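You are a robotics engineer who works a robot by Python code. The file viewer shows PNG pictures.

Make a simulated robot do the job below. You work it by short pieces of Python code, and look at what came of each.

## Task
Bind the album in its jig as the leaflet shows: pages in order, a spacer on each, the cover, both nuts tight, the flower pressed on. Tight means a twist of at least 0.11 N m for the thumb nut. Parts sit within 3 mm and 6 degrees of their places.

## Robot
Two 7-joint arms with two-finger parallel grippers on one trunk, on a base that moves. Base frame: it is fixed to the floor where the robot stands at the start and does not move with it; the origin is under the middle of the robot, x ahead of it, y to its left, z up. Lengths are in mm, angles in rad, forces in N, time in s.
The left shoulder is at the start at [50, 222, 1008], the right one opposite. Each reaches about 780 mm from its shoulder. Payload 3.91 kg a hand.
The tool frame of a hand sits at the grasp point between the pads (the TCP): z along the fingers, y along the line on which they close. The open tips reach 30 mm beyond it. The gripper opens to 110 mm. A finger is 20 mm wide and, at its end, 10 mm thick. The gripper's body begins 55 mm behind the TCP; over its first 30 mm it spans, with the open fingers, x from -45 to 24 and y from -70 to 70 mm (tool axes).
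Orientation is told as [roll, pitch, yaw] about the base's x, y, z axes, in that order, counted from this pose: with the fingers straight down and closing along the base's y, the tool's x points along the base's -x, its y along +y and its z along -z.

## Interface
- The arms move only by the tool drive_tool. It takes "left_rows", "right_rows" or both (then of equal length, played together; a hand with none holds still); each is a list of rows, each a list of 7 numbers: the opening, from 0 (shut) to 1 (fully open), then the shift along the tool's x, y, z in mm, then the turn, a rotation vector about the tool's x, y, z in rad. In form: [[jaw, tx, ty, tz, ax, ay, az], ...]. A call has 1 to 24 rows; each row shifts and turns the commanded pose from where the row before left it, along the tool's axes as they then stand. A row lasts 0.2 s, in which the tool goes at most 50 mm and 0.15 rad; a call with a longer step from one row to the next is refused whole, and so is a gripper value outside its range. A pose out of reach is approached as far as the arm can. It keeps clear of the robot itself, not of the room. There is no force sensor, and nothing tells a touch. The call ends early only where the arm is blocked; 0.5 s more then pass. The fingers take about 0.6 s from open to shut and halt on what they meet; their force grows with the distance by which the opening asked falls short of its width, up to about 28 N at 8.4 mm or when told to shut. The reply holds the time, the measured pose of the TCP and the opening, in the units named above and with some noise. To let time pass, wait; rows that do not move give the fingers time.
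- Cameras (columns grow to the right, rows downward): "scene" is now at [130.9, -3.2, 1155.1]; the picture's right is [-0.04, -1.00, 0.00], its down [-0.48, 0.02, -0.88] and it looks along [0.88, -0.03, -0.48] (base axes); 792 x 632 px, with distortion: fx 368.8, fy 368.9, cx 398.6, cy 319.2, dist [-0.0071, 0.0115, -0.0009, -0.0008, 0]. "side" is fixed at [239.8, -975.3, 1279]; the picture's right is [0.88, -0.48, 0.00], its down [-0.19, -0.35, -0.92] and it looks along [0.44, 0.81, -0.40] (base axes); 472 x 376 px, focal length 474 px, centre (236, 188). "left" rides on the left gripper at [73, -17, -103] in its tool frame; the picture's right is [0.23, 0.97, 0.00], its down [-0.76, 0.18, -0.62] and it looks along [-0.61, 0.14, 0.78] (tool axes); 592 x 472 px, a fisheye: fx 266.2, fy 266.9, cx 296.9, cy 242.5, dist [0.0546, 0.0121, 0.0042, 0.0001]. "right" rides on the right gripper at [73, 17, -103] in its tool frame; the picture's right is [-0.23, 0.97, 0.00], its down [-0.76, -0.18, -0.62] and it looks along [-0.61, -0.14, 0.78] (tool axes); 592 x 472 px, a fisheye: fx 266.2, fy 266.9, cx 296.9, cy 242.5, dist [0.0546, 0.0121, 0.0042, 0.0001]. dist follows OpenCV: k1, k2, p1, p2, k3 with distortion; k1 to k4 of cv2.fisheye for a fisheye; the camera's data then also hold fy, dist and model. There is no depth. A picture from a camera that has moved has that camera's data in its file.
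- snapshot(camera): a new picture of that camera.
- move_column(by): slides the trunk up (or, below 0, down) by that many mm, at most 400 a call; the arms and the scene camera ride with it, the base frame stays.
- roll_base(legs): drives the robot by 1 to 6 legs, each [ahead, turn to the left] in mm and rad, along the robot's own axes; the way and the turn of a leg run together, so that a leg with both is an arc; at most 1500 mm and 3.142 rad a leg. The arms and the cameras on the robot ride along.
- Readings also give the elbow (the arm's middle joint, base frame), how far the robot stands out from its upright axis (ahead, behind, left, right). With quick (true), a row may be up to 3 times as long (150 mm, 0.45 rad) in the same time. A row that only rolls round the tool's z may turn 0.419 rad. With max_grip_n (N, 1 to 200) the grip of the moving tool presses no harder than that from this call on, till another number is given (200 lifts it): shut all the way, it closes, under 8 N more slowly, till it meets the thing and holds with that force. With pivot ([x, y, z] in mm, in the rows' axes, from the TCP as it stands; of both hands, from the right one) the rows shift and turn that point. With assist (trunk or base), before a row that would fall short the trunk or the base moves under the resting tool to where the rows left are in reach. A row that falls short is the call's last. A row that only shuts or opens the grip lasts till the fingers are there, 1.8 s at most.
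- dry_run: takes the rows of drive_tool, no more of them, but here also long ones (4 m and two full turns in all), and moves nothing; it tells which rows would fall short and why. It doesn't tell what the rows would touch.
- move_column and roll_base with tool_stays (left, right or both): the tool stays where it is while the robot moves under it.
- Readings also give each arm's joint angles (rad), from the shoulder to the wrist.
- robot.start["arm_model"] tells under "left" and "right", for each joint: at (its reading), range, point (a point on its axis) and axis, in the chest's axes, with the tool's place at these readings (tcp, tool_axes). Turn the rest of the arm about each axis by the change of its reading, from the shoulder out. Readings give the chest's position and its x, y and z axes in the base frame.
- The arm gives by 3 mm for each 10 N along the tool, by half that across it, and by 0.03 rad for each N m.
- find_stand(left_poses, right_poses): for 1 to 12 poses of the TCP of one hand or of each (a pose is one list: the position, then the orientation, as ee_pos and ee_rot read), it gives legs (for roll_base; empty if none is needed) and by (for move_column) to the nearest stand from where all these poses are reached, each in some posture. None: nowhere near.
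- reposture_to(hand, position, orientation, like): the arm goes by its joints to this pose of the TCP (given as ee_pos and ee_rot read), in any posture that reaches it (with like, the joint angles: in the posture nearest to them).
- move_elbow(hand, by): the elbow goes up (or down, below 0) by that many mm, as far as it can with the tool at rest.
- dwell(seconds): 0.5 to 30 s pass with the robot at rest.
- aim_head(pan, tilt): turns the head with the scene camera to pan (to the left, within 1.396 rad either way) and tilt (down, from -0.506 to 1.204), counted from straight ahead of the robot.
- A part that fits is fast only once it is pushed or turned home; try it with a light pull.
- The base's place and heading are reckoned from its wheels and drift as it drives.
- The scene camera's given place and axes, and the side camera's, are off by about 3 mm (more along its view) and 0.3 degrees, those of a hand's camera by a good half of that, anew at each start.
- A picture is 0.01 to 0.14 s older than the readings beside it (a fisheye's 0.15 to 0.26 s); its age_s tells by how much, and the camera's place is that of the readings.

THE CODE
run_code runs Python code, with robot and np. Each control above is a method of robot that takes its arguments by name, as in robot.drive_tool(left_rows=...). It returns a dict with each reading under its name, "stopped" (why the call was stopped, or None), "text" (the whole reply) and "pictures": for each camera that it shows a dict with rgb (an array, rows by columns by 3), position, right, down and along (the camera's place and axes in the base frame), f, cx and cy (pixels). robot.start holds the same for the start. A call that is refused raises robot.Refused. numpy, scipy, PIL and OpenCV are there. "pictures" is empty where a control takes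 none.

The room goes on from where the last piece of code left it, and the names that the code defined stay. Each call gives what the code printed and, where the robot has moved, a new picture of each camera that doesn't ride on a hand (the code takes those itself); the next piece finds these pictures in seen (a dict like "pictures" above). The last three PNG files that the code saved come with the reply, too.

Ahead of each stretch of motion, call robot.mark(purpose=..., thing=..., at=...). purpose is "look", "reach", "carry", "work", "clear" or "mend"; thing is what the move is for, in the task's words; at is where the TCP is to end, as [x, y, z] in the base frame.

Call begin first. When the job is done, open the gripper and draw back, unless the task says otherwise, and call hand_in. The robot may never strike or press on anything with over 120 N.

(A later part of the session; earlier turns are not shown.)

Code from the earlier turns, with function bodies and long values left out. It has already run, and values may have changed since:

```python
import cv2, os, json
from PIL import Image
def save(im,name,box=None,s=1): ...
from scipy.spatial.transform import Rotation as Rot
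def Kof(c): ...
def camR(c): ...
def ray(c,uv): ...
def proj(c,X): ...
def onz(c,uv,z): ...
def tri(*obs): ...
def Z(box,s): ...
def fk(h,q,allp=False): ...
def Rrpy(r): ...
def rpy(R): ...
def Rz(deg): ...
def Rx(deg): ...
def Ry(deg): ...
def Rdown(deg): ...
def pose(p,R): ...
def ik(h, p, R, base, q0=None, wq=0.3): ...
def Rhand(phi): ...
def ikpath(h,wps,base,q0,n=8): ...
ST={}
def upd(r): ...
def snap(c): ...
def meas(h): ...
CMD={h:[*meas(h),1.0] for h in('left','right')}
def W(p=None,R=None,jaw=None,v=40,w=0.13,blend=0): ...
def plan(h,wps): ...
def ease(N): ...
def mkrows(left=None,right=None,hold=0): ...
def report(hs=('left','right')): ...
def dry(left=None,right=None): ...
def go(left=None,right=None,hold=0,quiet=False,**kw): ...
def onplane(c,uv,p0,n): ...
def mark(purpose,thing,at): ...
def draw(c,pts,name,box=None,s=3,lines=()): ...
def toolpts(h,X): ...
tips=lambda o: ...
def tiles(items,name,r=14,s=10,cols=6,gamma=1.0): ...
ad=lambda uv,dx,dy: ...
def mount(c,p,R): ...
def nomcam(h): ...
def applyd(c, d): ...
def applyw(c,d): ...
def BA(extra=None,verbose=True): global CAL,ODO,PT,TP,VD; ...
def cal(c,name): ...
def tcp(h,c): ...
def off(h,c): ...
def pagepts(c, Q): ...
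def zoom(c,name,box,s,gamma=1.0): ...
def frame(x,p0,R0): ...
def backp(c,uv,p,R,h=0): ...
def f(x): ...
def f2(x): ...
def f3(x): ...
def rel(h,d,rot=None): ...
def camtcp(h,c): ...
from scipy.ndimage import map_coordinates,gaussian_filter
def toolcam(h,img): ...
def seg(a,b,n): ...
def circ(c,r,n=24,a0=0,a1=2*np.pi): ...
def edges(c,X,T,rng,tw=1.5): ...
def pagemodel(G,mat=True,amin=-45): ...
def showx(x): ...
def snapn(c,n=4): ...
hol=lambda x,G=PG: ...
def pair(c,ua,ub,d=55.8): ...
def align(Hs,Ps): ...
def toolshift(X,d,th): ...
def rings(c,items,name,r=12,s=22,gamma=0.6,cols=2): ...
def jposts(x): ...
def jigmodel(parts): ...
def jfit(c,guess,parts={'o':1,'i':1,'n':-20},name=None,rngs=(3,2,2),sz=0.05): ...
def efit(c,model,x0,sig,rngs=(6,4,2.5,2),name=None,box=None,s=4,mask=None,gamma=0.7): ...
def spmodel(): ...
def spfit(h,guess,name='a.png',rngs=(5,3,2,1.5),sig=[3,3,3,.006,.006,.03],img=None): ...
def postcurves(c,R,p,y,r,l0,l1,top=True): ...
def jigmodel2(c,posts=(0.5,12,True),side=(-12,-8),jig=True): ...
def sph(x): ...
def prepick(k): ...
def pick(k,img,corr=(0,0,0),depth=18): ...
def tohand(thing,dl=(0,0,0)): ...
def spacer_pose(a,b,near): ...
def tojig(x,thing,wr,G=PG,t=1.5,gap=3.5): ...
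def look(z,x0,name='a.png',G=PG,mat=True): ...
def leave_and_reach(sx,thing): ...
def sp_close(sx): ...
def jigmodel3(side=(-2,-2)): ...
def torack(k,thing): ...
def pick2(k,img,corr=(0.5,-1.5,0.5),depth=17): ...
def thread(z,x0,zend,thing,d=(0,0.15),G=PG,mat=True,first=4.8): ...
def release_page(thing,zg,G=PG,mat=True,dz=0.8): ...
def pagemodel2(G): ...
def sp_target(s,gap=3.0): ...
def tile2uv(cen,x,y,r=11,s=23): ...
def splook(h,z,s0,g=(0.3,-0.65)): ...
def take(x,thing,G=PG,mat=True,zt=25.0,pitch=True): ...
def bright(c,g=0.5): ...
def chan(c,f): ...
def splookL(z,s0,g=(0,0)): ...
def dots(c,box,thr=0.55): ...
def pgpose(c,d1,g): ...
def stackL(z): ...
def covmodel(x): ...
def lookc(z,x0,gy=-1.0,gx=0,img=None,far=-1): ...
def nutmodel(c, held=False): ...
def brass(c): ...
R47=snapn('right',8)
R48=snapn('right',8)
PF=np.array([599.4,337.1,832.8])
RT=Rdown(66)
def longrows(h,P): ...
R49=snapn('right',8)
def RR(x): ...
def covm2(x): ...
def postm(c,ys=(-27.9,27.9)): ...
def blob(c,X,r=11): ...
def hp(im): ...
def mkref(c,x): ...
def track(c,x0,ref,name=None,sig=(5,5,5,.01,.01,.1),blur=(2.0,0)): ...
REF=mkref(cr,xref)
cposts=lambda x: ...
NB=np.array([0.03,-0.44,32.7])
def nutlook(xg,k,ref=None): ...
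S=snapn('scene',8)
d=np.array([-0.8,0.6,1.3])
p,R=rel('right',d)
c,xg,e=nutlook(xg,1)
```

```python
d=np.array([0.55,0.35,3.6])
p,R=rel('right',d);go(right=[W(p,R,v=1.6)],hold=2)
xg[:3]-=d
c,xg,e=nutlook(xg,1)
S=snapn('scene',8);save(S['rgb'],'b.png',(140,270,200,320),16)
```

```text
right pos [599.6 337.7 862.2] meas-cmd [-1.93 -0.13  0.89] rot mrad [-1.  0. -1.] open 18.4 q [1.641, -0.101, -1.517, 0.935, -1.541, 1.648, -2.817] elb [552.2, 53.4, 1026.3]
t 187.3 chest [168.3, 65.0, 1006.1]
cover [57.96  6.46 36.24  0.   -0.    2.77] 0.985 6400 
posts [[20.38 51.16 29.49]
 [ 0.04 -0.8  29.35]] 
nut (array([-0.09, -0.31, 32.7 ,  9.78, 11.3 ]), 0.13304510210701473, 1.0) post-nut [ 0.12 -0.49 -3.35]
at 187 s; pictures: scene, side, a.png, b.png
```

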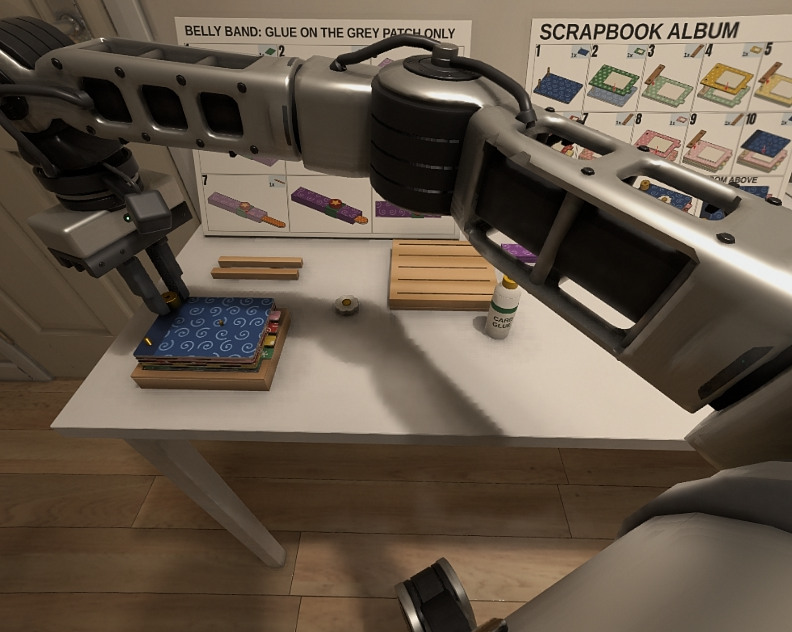

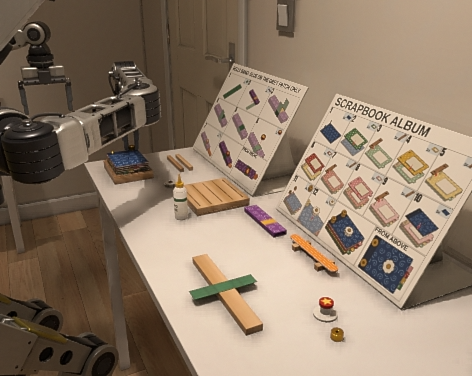

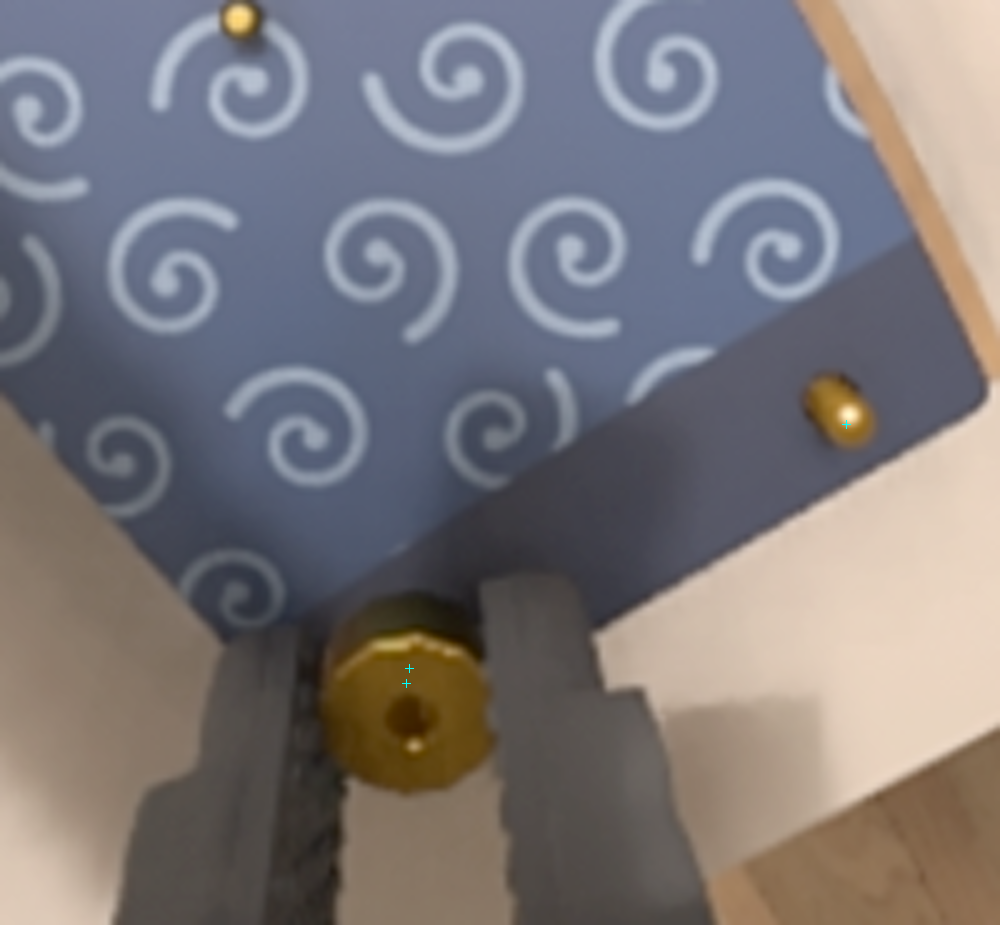

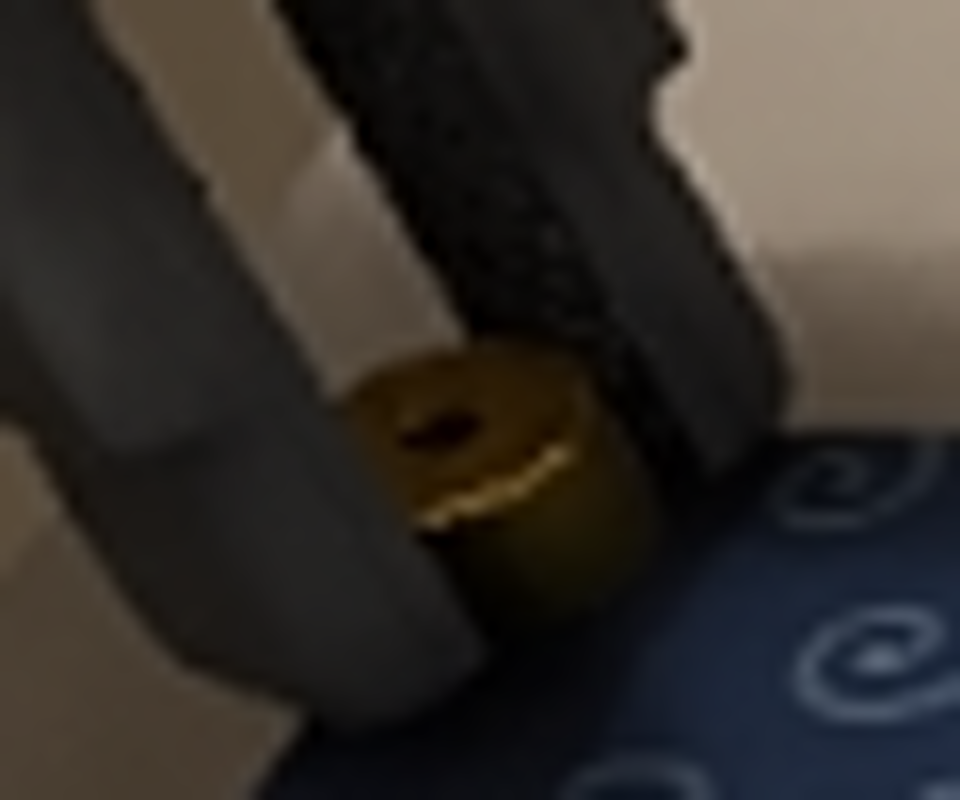

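```python
d=np.array([0.1,-0.3,4.0])
p,R=rel('right',d);go(right=[W(p,R,v=2)],hold=2)
xg[2]-=2
c,xg,e=nutlook(xg,1)
S=snapn('scene',8);save(S['rgb'],'b.png',(140,270,200,320),16)
print(ST["right joints allow a turn about the tool's z of"])
```

```text
right pos [599.5 337.7 861.9] meas-cmd [-2.27  0.09  4.59] rot mrad [ 2. -2. -6.] open 18.4 q [1.641, -0.101, -1.518, 0.937, -1.545, 1.646, -2.815] elb [551.0, 51.0, 1026.8]
t 188.6 chest [168.0, 64.7, 1006.2]
cover [58.02  6.38 35.9   0.    0.    2.77] 0.984 6392 
posts [[20.48 51.12 29.27]
 [ 0.06 -0.81 29.29]] 
nut (array([-0.09, -0.28, 32.7 ,  9.78, 11.3 ]), 0.11122233220213545, 1.0) post-nut [ 0.15 -0.53 -3.41]
[5.76, -0.175]
at 189 s; pictures: scene, side, a.png, b.png
```

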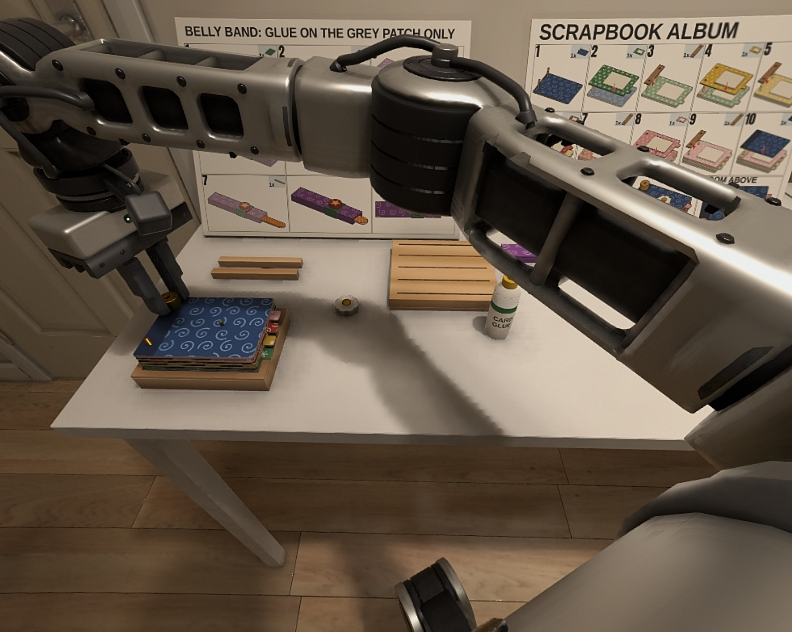

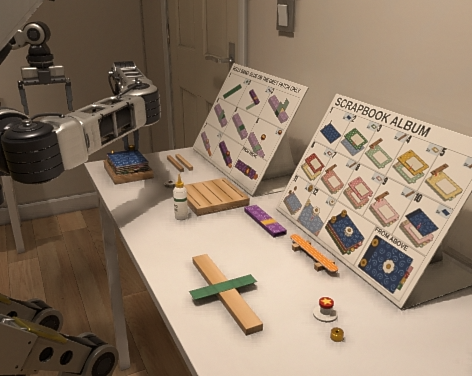

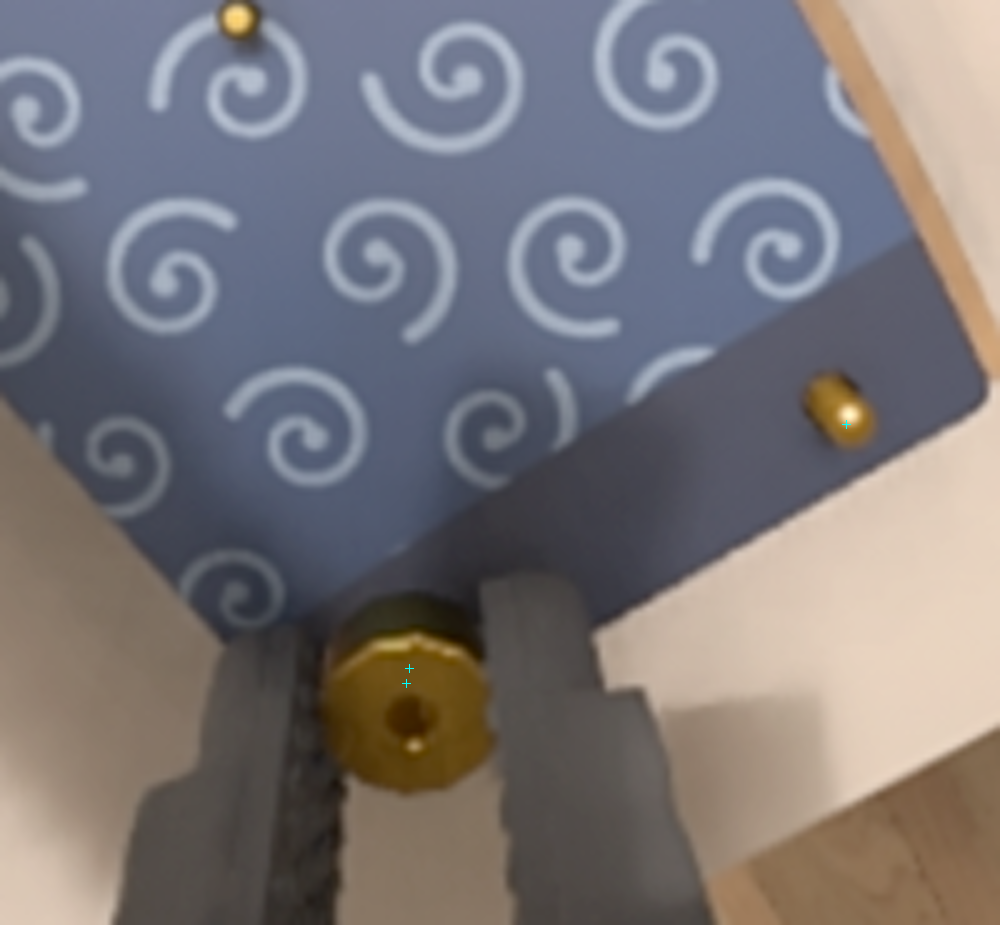

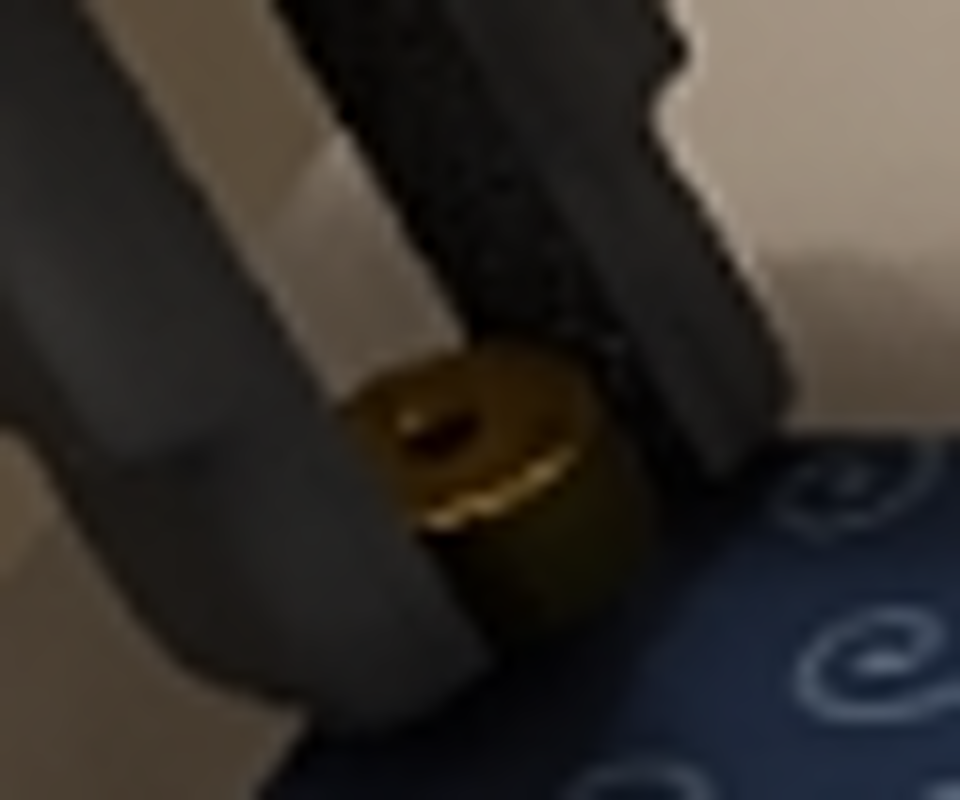

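```python
def inframe(c,p,R):
    d=dict(c);d['position']=R.T@(np.array(c['position'])-p)
    for k in('right','down','along'):d[k]=R.T@np.array(c[k])
    return d
def scenecov(x0=None):
    S=snapn('scene',6);c=inframe(cal(S,'scene'),PF,RT)
    g=np.r_[-Rz(158.3)@[51.3,27.9,0]+[0,0,6.7],0,0,2.763] if x0 is None else x0
    x,ncc,n=track(c,g,REF,sig=(3,3,.05,.001,.001,.1),blur=(1.5,0.8,0))
    P=cposts(x)@RT.T+PF;print('scene: posts',P[0],P[1],'yaw deg',round(np.degrees(x[5]),2),ncc,n)
    return x,S
xs0,S60=scenecov()
def turn(ang,dz=0,step=0.3,hold=2,**kw):
    N=max(int(np.ceil(abs(ang)/step+1.1)),2);w=np.ones(N)
    if N>=3:w[0]=w[-1]=0.45
    w/=w.sum();j=float(CMD['right'][2]);rows=[[j,0,0,float(dz*k),0,0,float(ang*k)] for k in w]+[[j,0,0,0,0,0,0]]*hold
    r=upd(robot.drive_tool(right_rows=rows,**kw))
    p,R=rel('right',[0,0,dz],[0,0,ang]);CMD['right']=[p,R,j]
    report(['right']);print(r.get('stopped'),ST["right joints allow a turn about the tool's z of"])
    if r.get('stopped'):print(r['text']);raise RuntimeError('stopped')
def turned(x,ang):
    y=np.array(x);y[:3]=Rz(-np.degrees(ang))@y[:3];y[5]-=ang;y[3:5]=0;return y
mark('work','thumb nut',CMD['right'][0])
turn(2.1)
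xs,S61=scenecov(xs0)
save(S61['rgb'],'b.png',(120,260,310,400),6)
xg=turned(xg,2.1)
R60=snapn('right',6);save(bright(R60,.7)['rgb'],'c.png',None,2)
c,xg2,e=nutlook(xg-[0,0,1,0,0,0],1)
```

```text
scene: posts [542.93 338.64 832.83] [598.68 336.08 832.76] yaw deg 158.63 0.709 6584
right pos [599.6 336.6 860.5] meas-cmd [-2.17 -1.01  3.19] rot mrad [ 1. -5.  8.] open 18.1 q [1.649, -0.098, -1.538, 0.942, -1.525, 1.634, -0.723] elb [554.3, 48.8, 1032.6]
t 190.9 chest [168.1, 65.0, 1006.1]
None [3.665, -2.269]
scene: posts [542.97 338.51 832.84] [598.71 335.97 832.75] yaw deg 158.61 0.713 6587
cover [-23.43 -54.73  36.08   0.02   0.01   0.68] 0.822 3685 
posts [[ 33.95 -43.96  29.26]
 [ -1.2   -0.63  30.16]] 
nut (array([-0.18, -0.3 , 32.7 ,  9.92, 11.3 ]), 0.1355841875899913, 1.0) post-nut [-1.02 -0.33 -2.54]
at 191 s; pictures: scene, side, b.png, c.png, a.png
```

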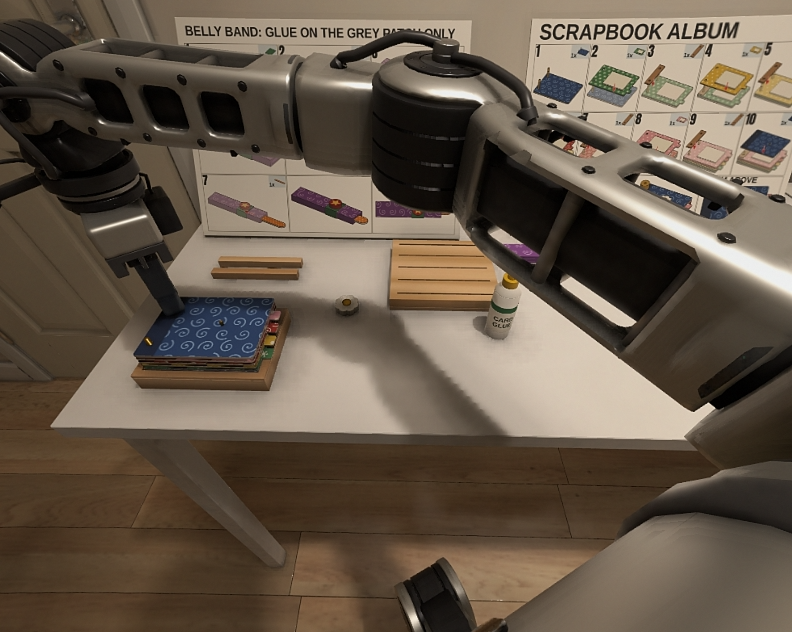

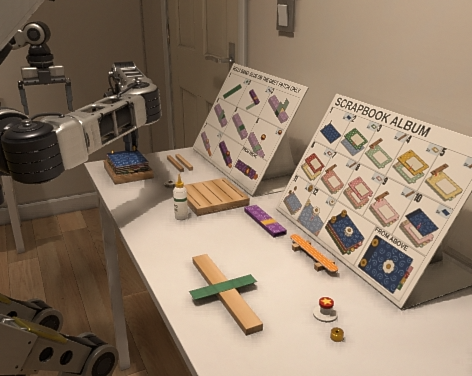

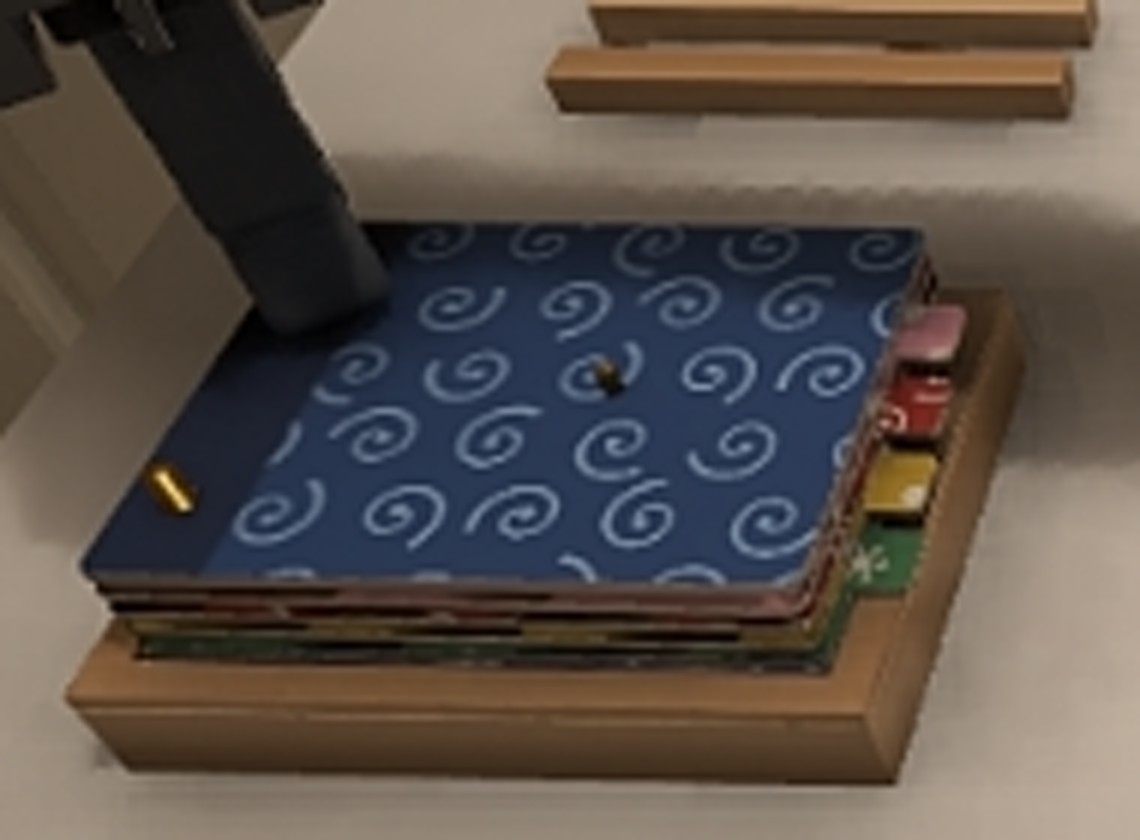

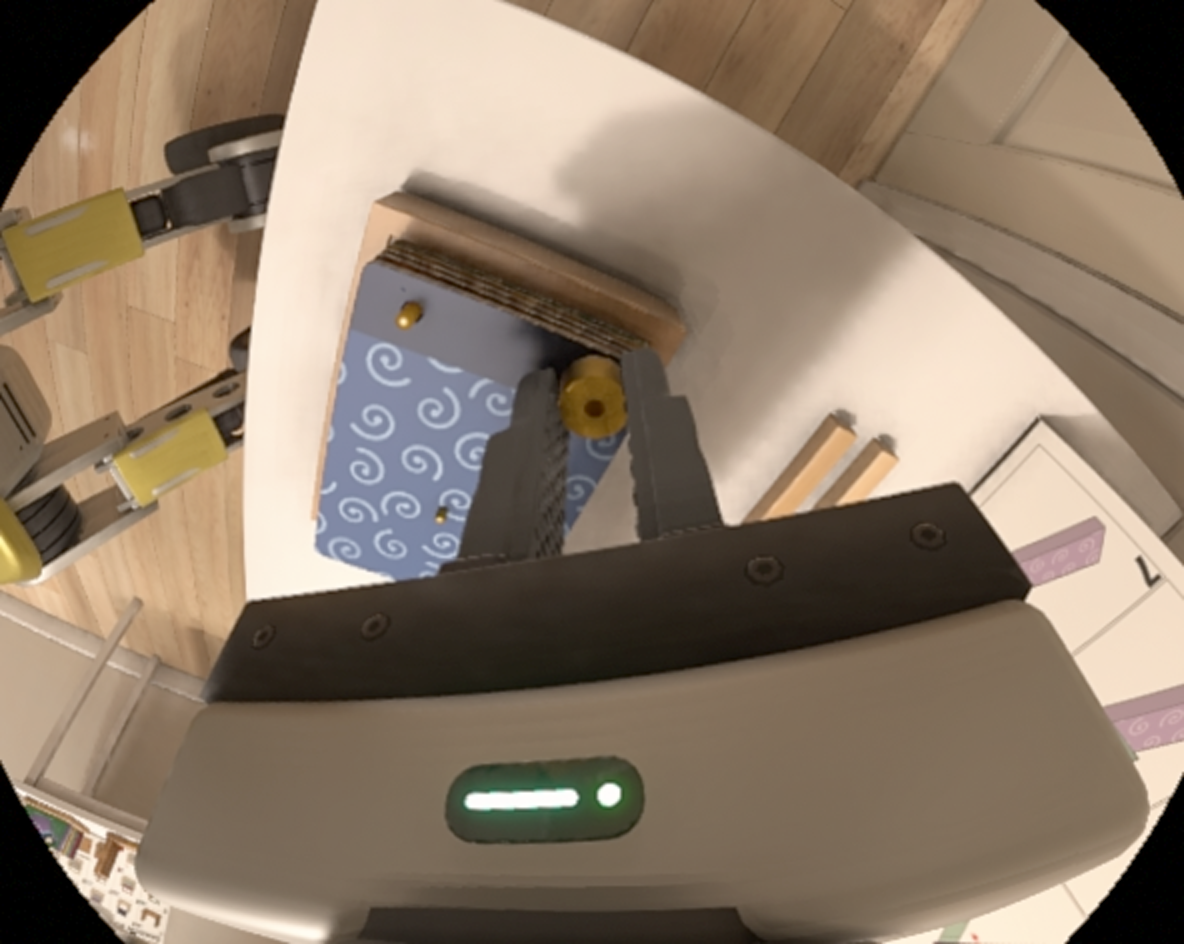

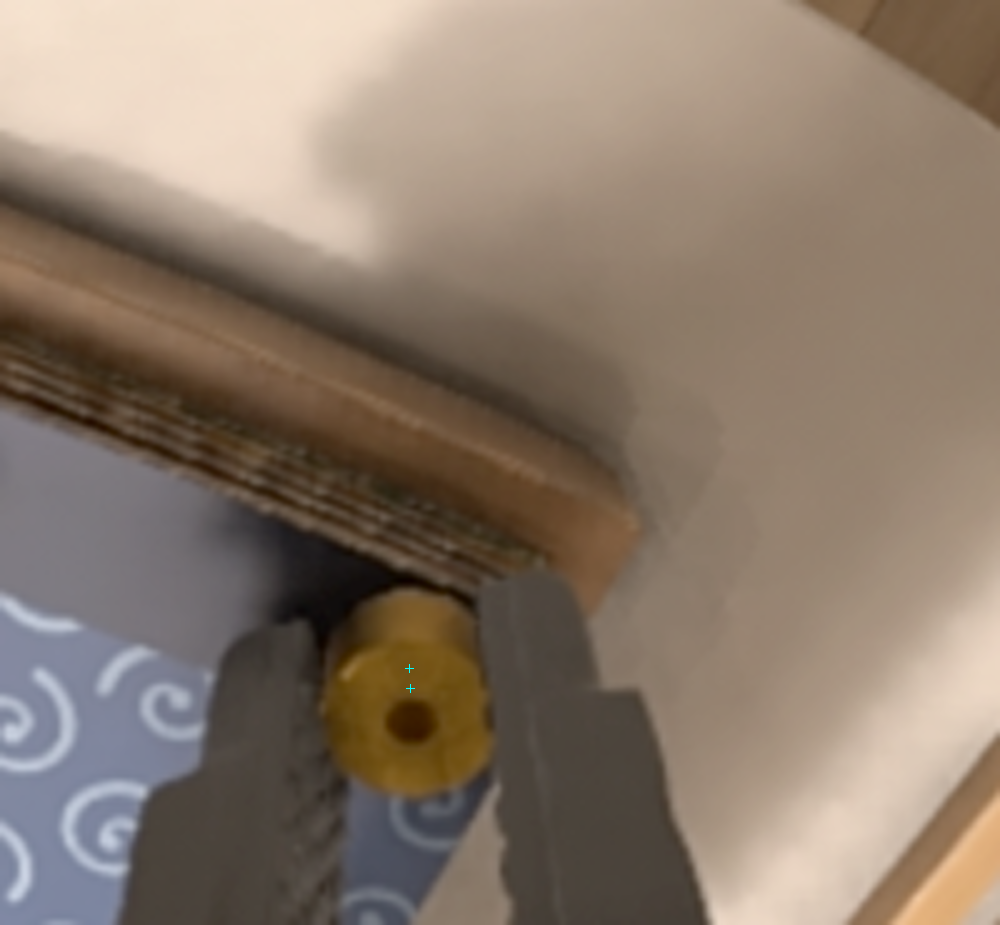

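```python
turn(2.1)
xs,S62=scenecov(xs0)
save(S62['rgb'],'b.png',(120,260,310,400),6)
R61=snapn('right',6);c=toolcam('right',R61);save(bright(R61,.7)['rgb'],'c.png',(255,160,345,240),10)
print(efit(c,nutmodel(c,True),[*NB,9.8,11.3],[3,3,.01,.3,.05],rngs=(3,2,1.5)))
```

```text
right pos [599.5 336.8 860.2] meas-cmd [-2.27 -0.81  2.89] rot mrad [ 0. -1.  1.] open 18.1 q [1.677, -0.101, -1.597, 0.935, -1.466, 1.604, 1.377] elb [553.9, 54.5, 1039.1]
t 193.3 chest [168.1, 64.9, 1006.8]
None [1.571, -4.363]
scene: posts [543.17 338.64 832.87] [598.91 336.1  832.64] yaw deg 158.6 0.685 6588
(array([ 0.05, -0.47, 32.7 ,  9.7 , 11.3 ]), 0.1655818344996482, 1.0)
at 193 s; pictures: scene, side, b.png, c.png
```

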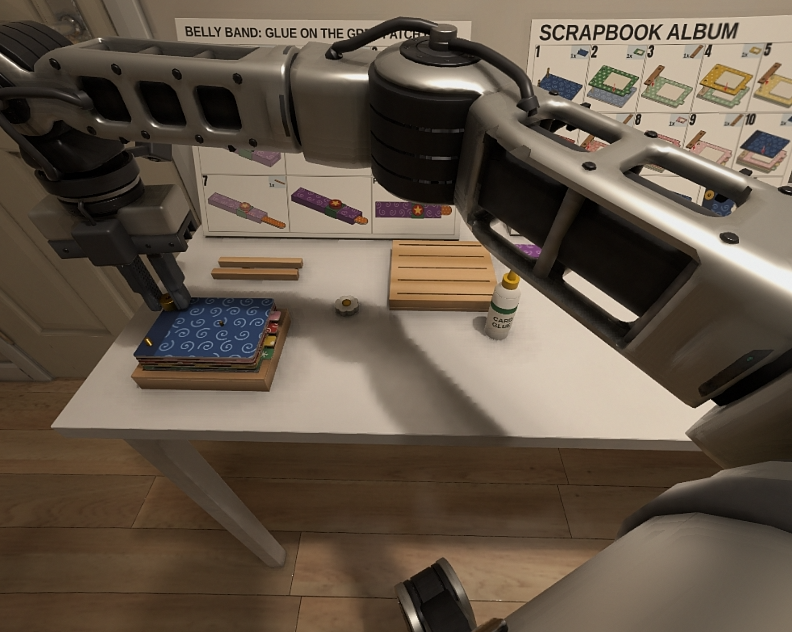

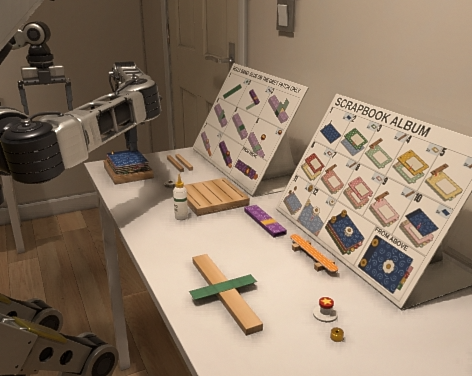

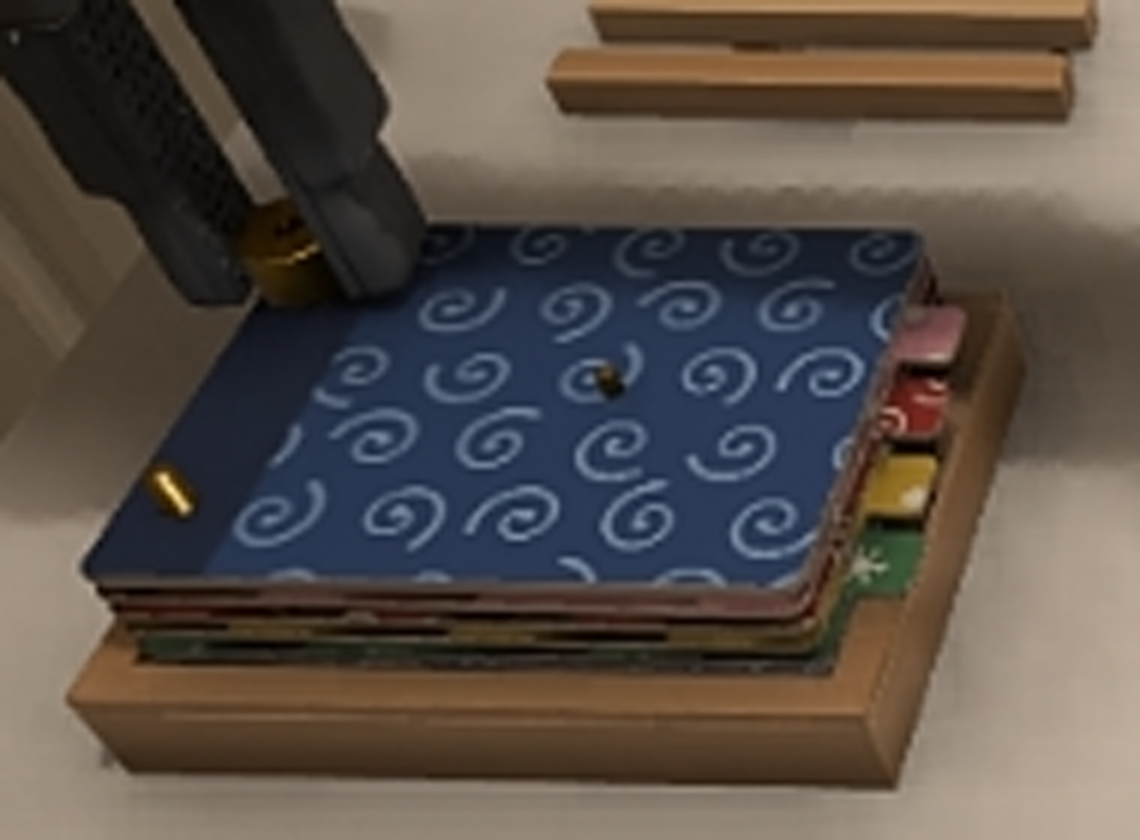

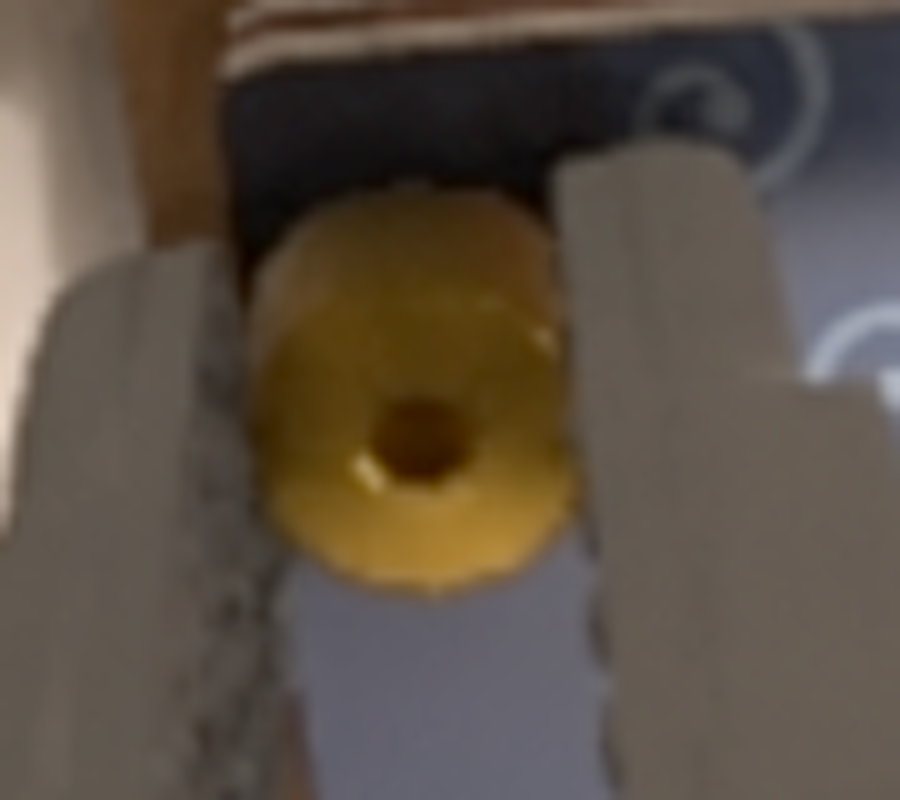

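```python
def lag(n=12):
    A=[]
    for i in range(n):
        p,R=camtcp('right',snap('right'));A.append(np.r_[p-CMD['right'][0],1000*Rot.from_matrix(R@CMD['right'][1].T).as_rotvec()])
    A=np.array(A);print('cam-based offset',A.mean(0).round(1),'sd',A.std(0).round(1));return A.mean(0)
lag()
for i in range(3):
    turn(0.49,dz=0.2,hold=0)
    l=lag(4);xs,S63=scenecov(xs0)
    if abs(xs[5]-xs0[5])>0.015 or Rot.from_matrix(meas('right')[1]@CMD['right'][1].T).as_rotvec()[2]>0.016: break
save(S63['rgb'],'b.png',(120,260,310,400),6)
R62=snapn('right',6);c=toolcam('right',R62);save(bright(R62,.7)['rgb'],'c.png',(255,160,345,240),10)
print(efit(c,nutmodel(c,True),[*NB,9.8,11.3],[3,3,.01,.3,.05],rngs=(3,2,1.5)))
```

```text
cam-based offset [-2.8 -1.3  3.5 -1.4  1.2  3.1] sd [0. 0. 0. 0. 0. 0.]
right pos [599.4 337.  860.1] meas-cmd [-2.37 -0.61  2.99] rot mrad [ 1. -4.  3.] open 18.1 q [1.682, -0.105, -1.607, 0.932, -1.454, 1.6, 1.864] elb [552.0, 50.8, 1042.2]
t 194.2 chest [168.0, 64.8, 1006.8]
None [1.047, -4.712]
cam-based offset [-2.4 -1.2  3.9 -1.2 -0.3  4.3] sd [0. 0. 0. 0. 0. 0.]
scene: posts [542.99 338.64 832.83] [598.73 336.09 832.67] yaw deg 158.63 0.694 6587
right pos [599.8 337.1 860.1] meas-cmd [-1.97 -0.51  3.19] rot mrad [2. 3. 4.] open 18.1 q [1.688, -0.103, -1.618, 0.929, -1.438, 1.592, 2.349] elb [551.1, 53.3, 1039.7]
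t 195.1 chest [167.9, 64.9, 1006.8]
None [0.698, -5.236]
cam-based offset [-3.2  0.3  4.   0.7  5.9  2.7] sd [0. 0. 0. 0. 0. 0.]
scene: posts [543.29 339.19 832.91] [599.02 336.29 832.65] yaw deg 158.98 0.714 6587
right pos [599.5 337.  860. ] meas-cmd [-2.27 -0.61  3.29] rot mrad [ 3. -1.  4.] open 18.1 q [1.696, -0.101, -1.634, 0.937, -1.428, 1.583, 2.841] elb [550.4, 51.3, 1043.9]
t 196.0 chest [168.1, 64.9, 1006.8]
None [0.175, -5.76]
cam-based offset [-1.4 -0.4  3.   3.8  0.8  5.3] sd [0. 0. 0. 0. 0. 0.]
scene: posts [542.83 338.91 832.83] [598.55 336.03 832.75] yaw deg 158.97 0.719 6614
(array([-0.31, -0.47, 32.7 ,  9.81, 11.3 ]), 0.10128282498448504, 0.9642857142857143)
at 196 s; pictures: scene, side, b.png, c.png
```

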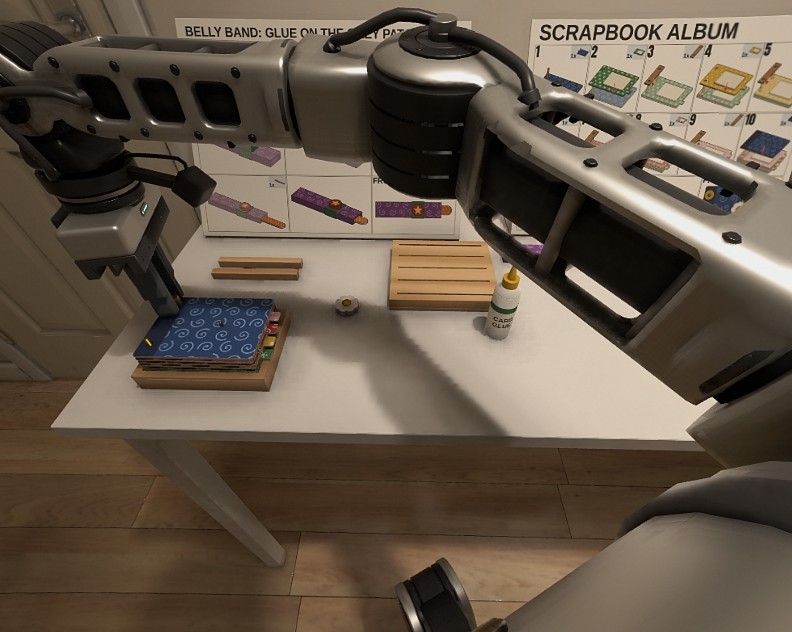

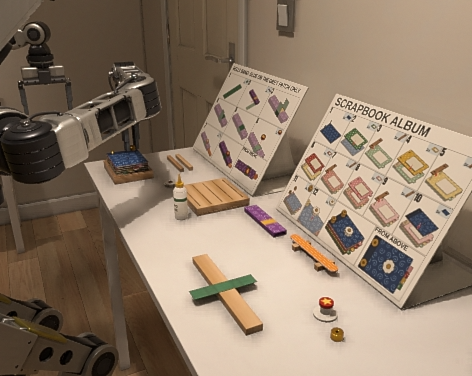

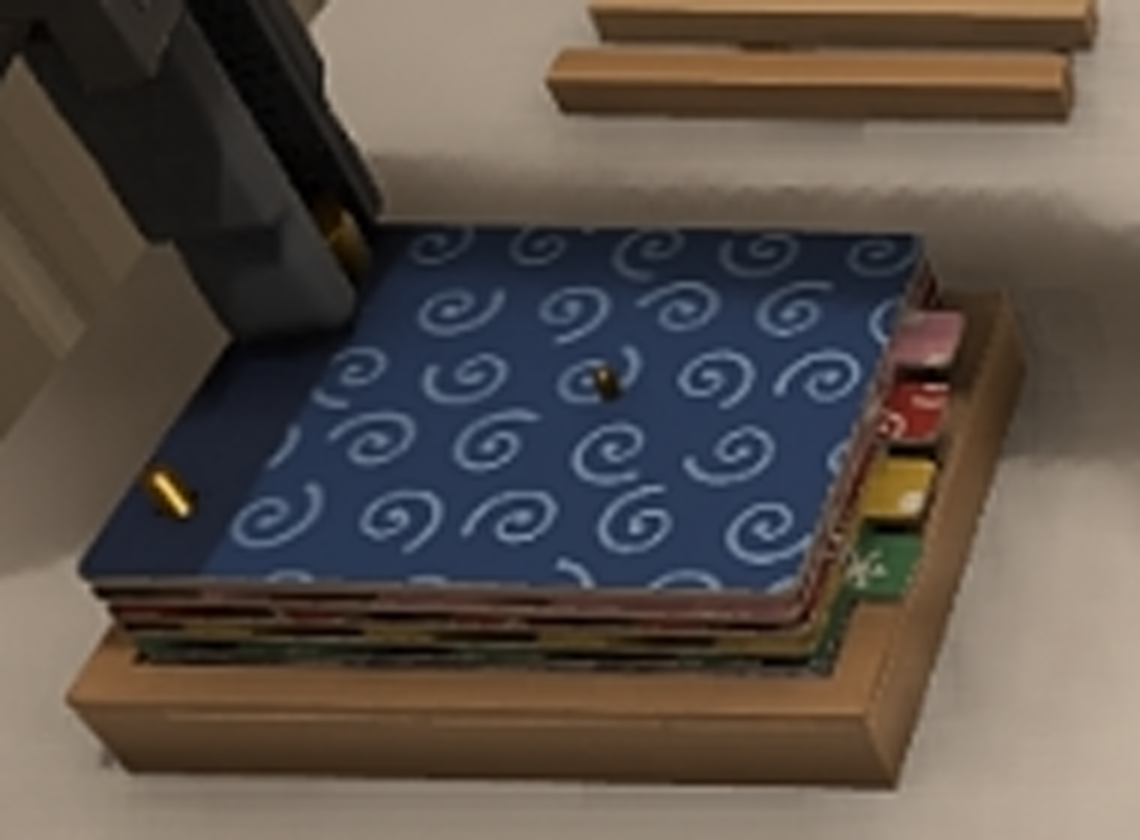

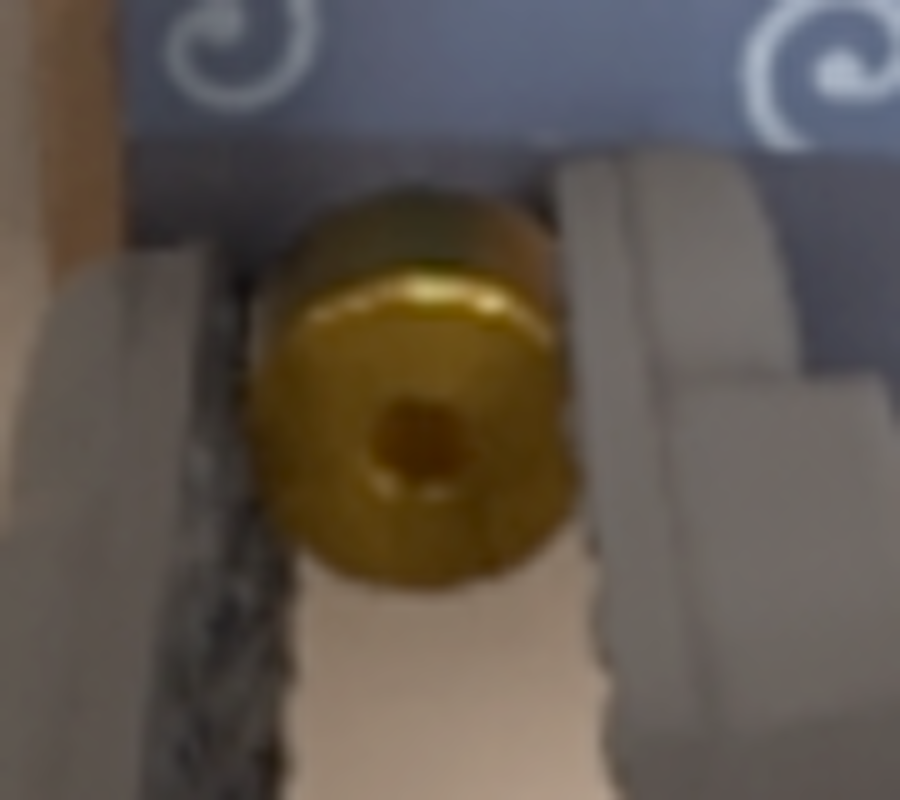

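```python
xg3=turned(np.array([58.02,6.38,34.0,0,0,2.77]),5.67-2*np.pi)
c,xg3,e=nutlook(xg3,1)
print(np.degrees(xg3[3:5]))
# unwrap nut's top outline for facets
def unwrap(c,cen,r0=7.5,r1=11.5):
    th=np.radians(np.arange(0,360,0.5));rr=np.linspace(r0,r1,80)
    X=cen+np.stack([np.outer(rr,np.cos(th)),np.outer(rr,np.sin(th)),np.zeros((80,720))],-1)
    u=proj(c,X.reshape(-1,3));im=np.stack([map_coordinates(c['rgb'][...,k].astype(float),[u[:,1],u[:,0]],order=3) for k in range(3)],-1).reshape(80,720,3)
    return np.clip(255*(np.clip(im,0,255)/200)**0.7,0,255).astype(np.uint8)
U=[unwrap(toolcam('right',I),NB+[-0.1,0,-11.3]) for I in (R47,R48,R49,R60,R61,R62)]
Image.fromarray(cv2.resize(np.vstack(U),None,fx=2,fy=2)).save('b.png')
```

```text
cover [42.36 40.07 34.66  0.    0.01  3.41] 0.985 6201 
posts [[-14.58  53.18  28.28]
 [  0.41  -0.57  28.04]] 
nut (array([-0.32, -0.47, 32.7 ,  9.8 , 11.3 ]), 0.10441904132317559, 0.9642857142857143) post-nut [ 0.73 -0.1  -4.66]
[0.18 0.28]
at 196 s; pictures: a.png, b.png
```

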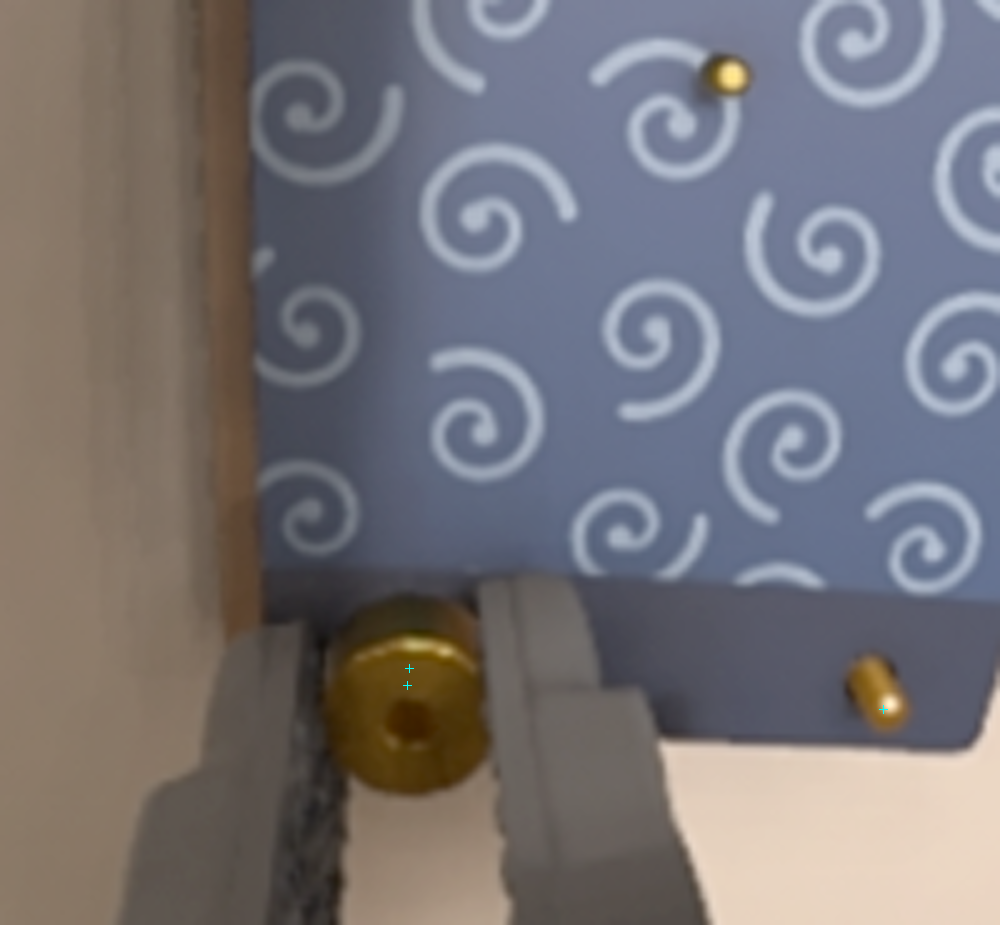

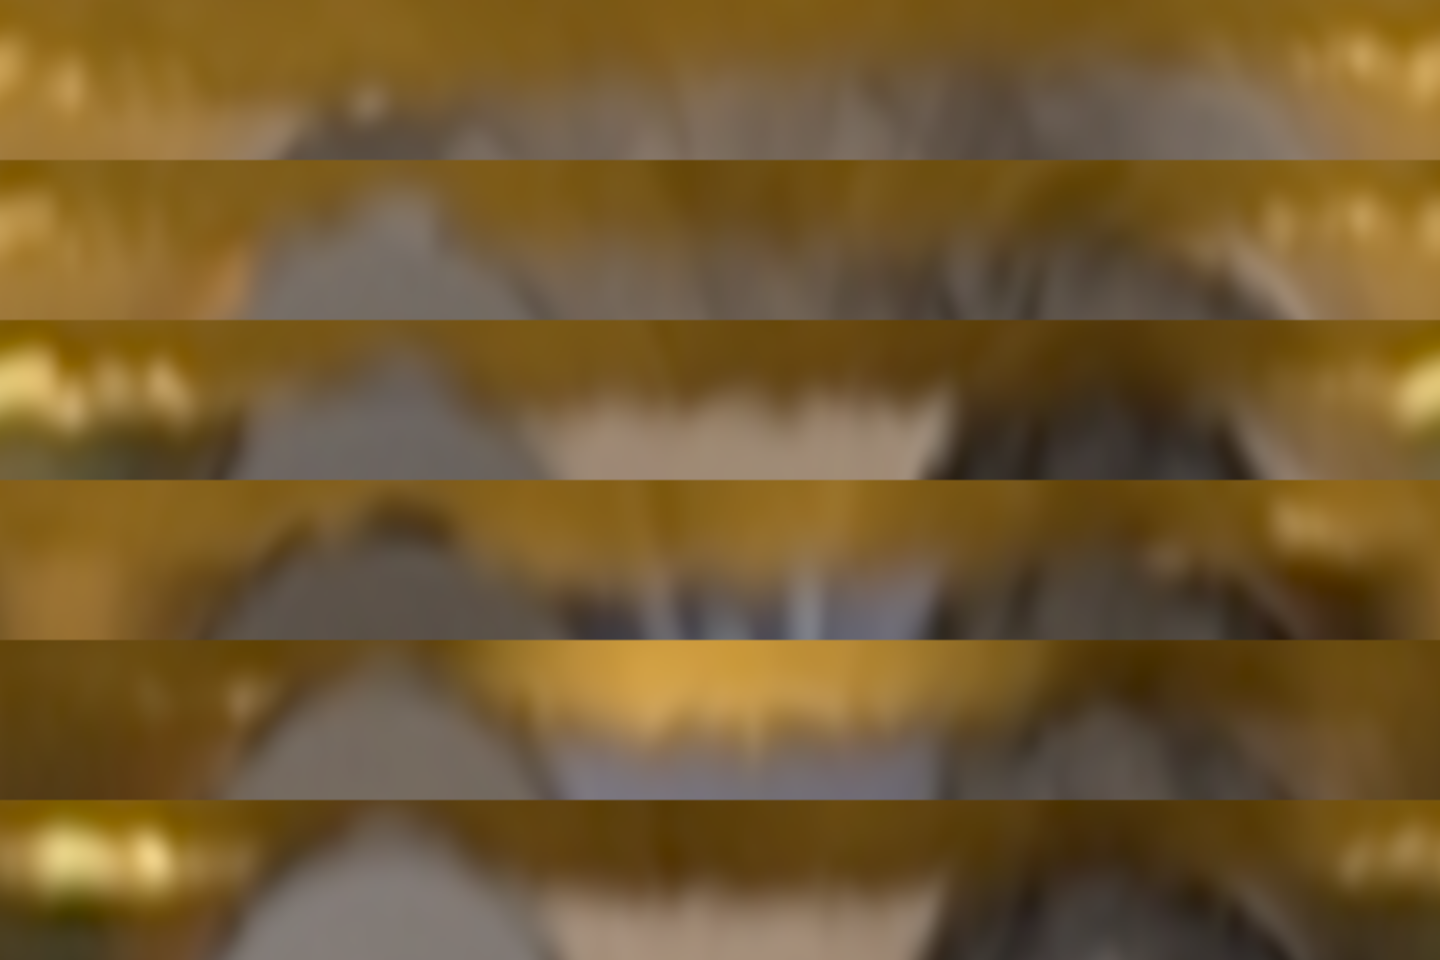

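```python
pm=np.array([599.9,337.1,859.6])
go(right=[W(pm,v=3)],quiet=True)
go(right=[W(jaw=30/110)],hold=2)
R63=snapn('right',8);c=toolcam('right',R63)
x63,ncc,n=track(c,xg3,REF);print(np.round(x63,3),ncc,cposts(x63))
n63=efit(c,nutmodel(c),[*NB,9.75,11.3],[3,3,3,.01,.01],rngs=(3,2,1.5),name='a.png',s=10,box=(255,160,345,240));print(n63)
turn(-3.14,step=0.4)
R64=snapn('right',8);c=toolcam('right',R64)
n64=efit(c,nutmodel(c),[*n63[0][:3],9.75,11.3],[3,3,.01,.3,.01],rngs=(4,3,2,1.5),name='b.png',s=10,box=(255,160,345,240));print(n64)
save(bright(R64,.7)['rgb'],'c.png',None,2)
```

```text
right pos [597.9 336.8 861.7] meas-cmd [-2.  -0.3  2.1] rot mrad [-2. -4.  5.] open 29.9 q [1.7, -0.103, -1.634, 0.944, -1.426, 1.587, 2.852] elb [549.0, 51.8, 1044.4]
t 197.6 chest [168.4, 65.0, 1006.8]
[43.53 37.8  35.57  0.   -0.    3.38] 0.985 [[-12.98  52.55  28.92]
 [  0.46  -1.6   28.75]]
(array([ 0.14, -1.35, 32.56,  9.75, 11.3 ]), 0.12472020140926035, 0.9782608695652174)
right pos [595.9 335.  859.1] meas-cmd [-4.  -2.1 -0.5] rot mrad [-0.  2.  8.] open 29.9 q [1.66, -0.091, -1.564, 0.96, -1.496, 1.621, -0.283] elb [555.1, 51.8, 1032.9]
t 199.9 chest [168.3, 65.0, 1006.8]
None [3.316, -2.618]
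(array([ 1.36,  1.74, 32.56,  9.67, 11.3 ]), 0.18681487401318123, 1.0)
at 200 s; pictures: scene, side, a.png, b.png, c.png
```

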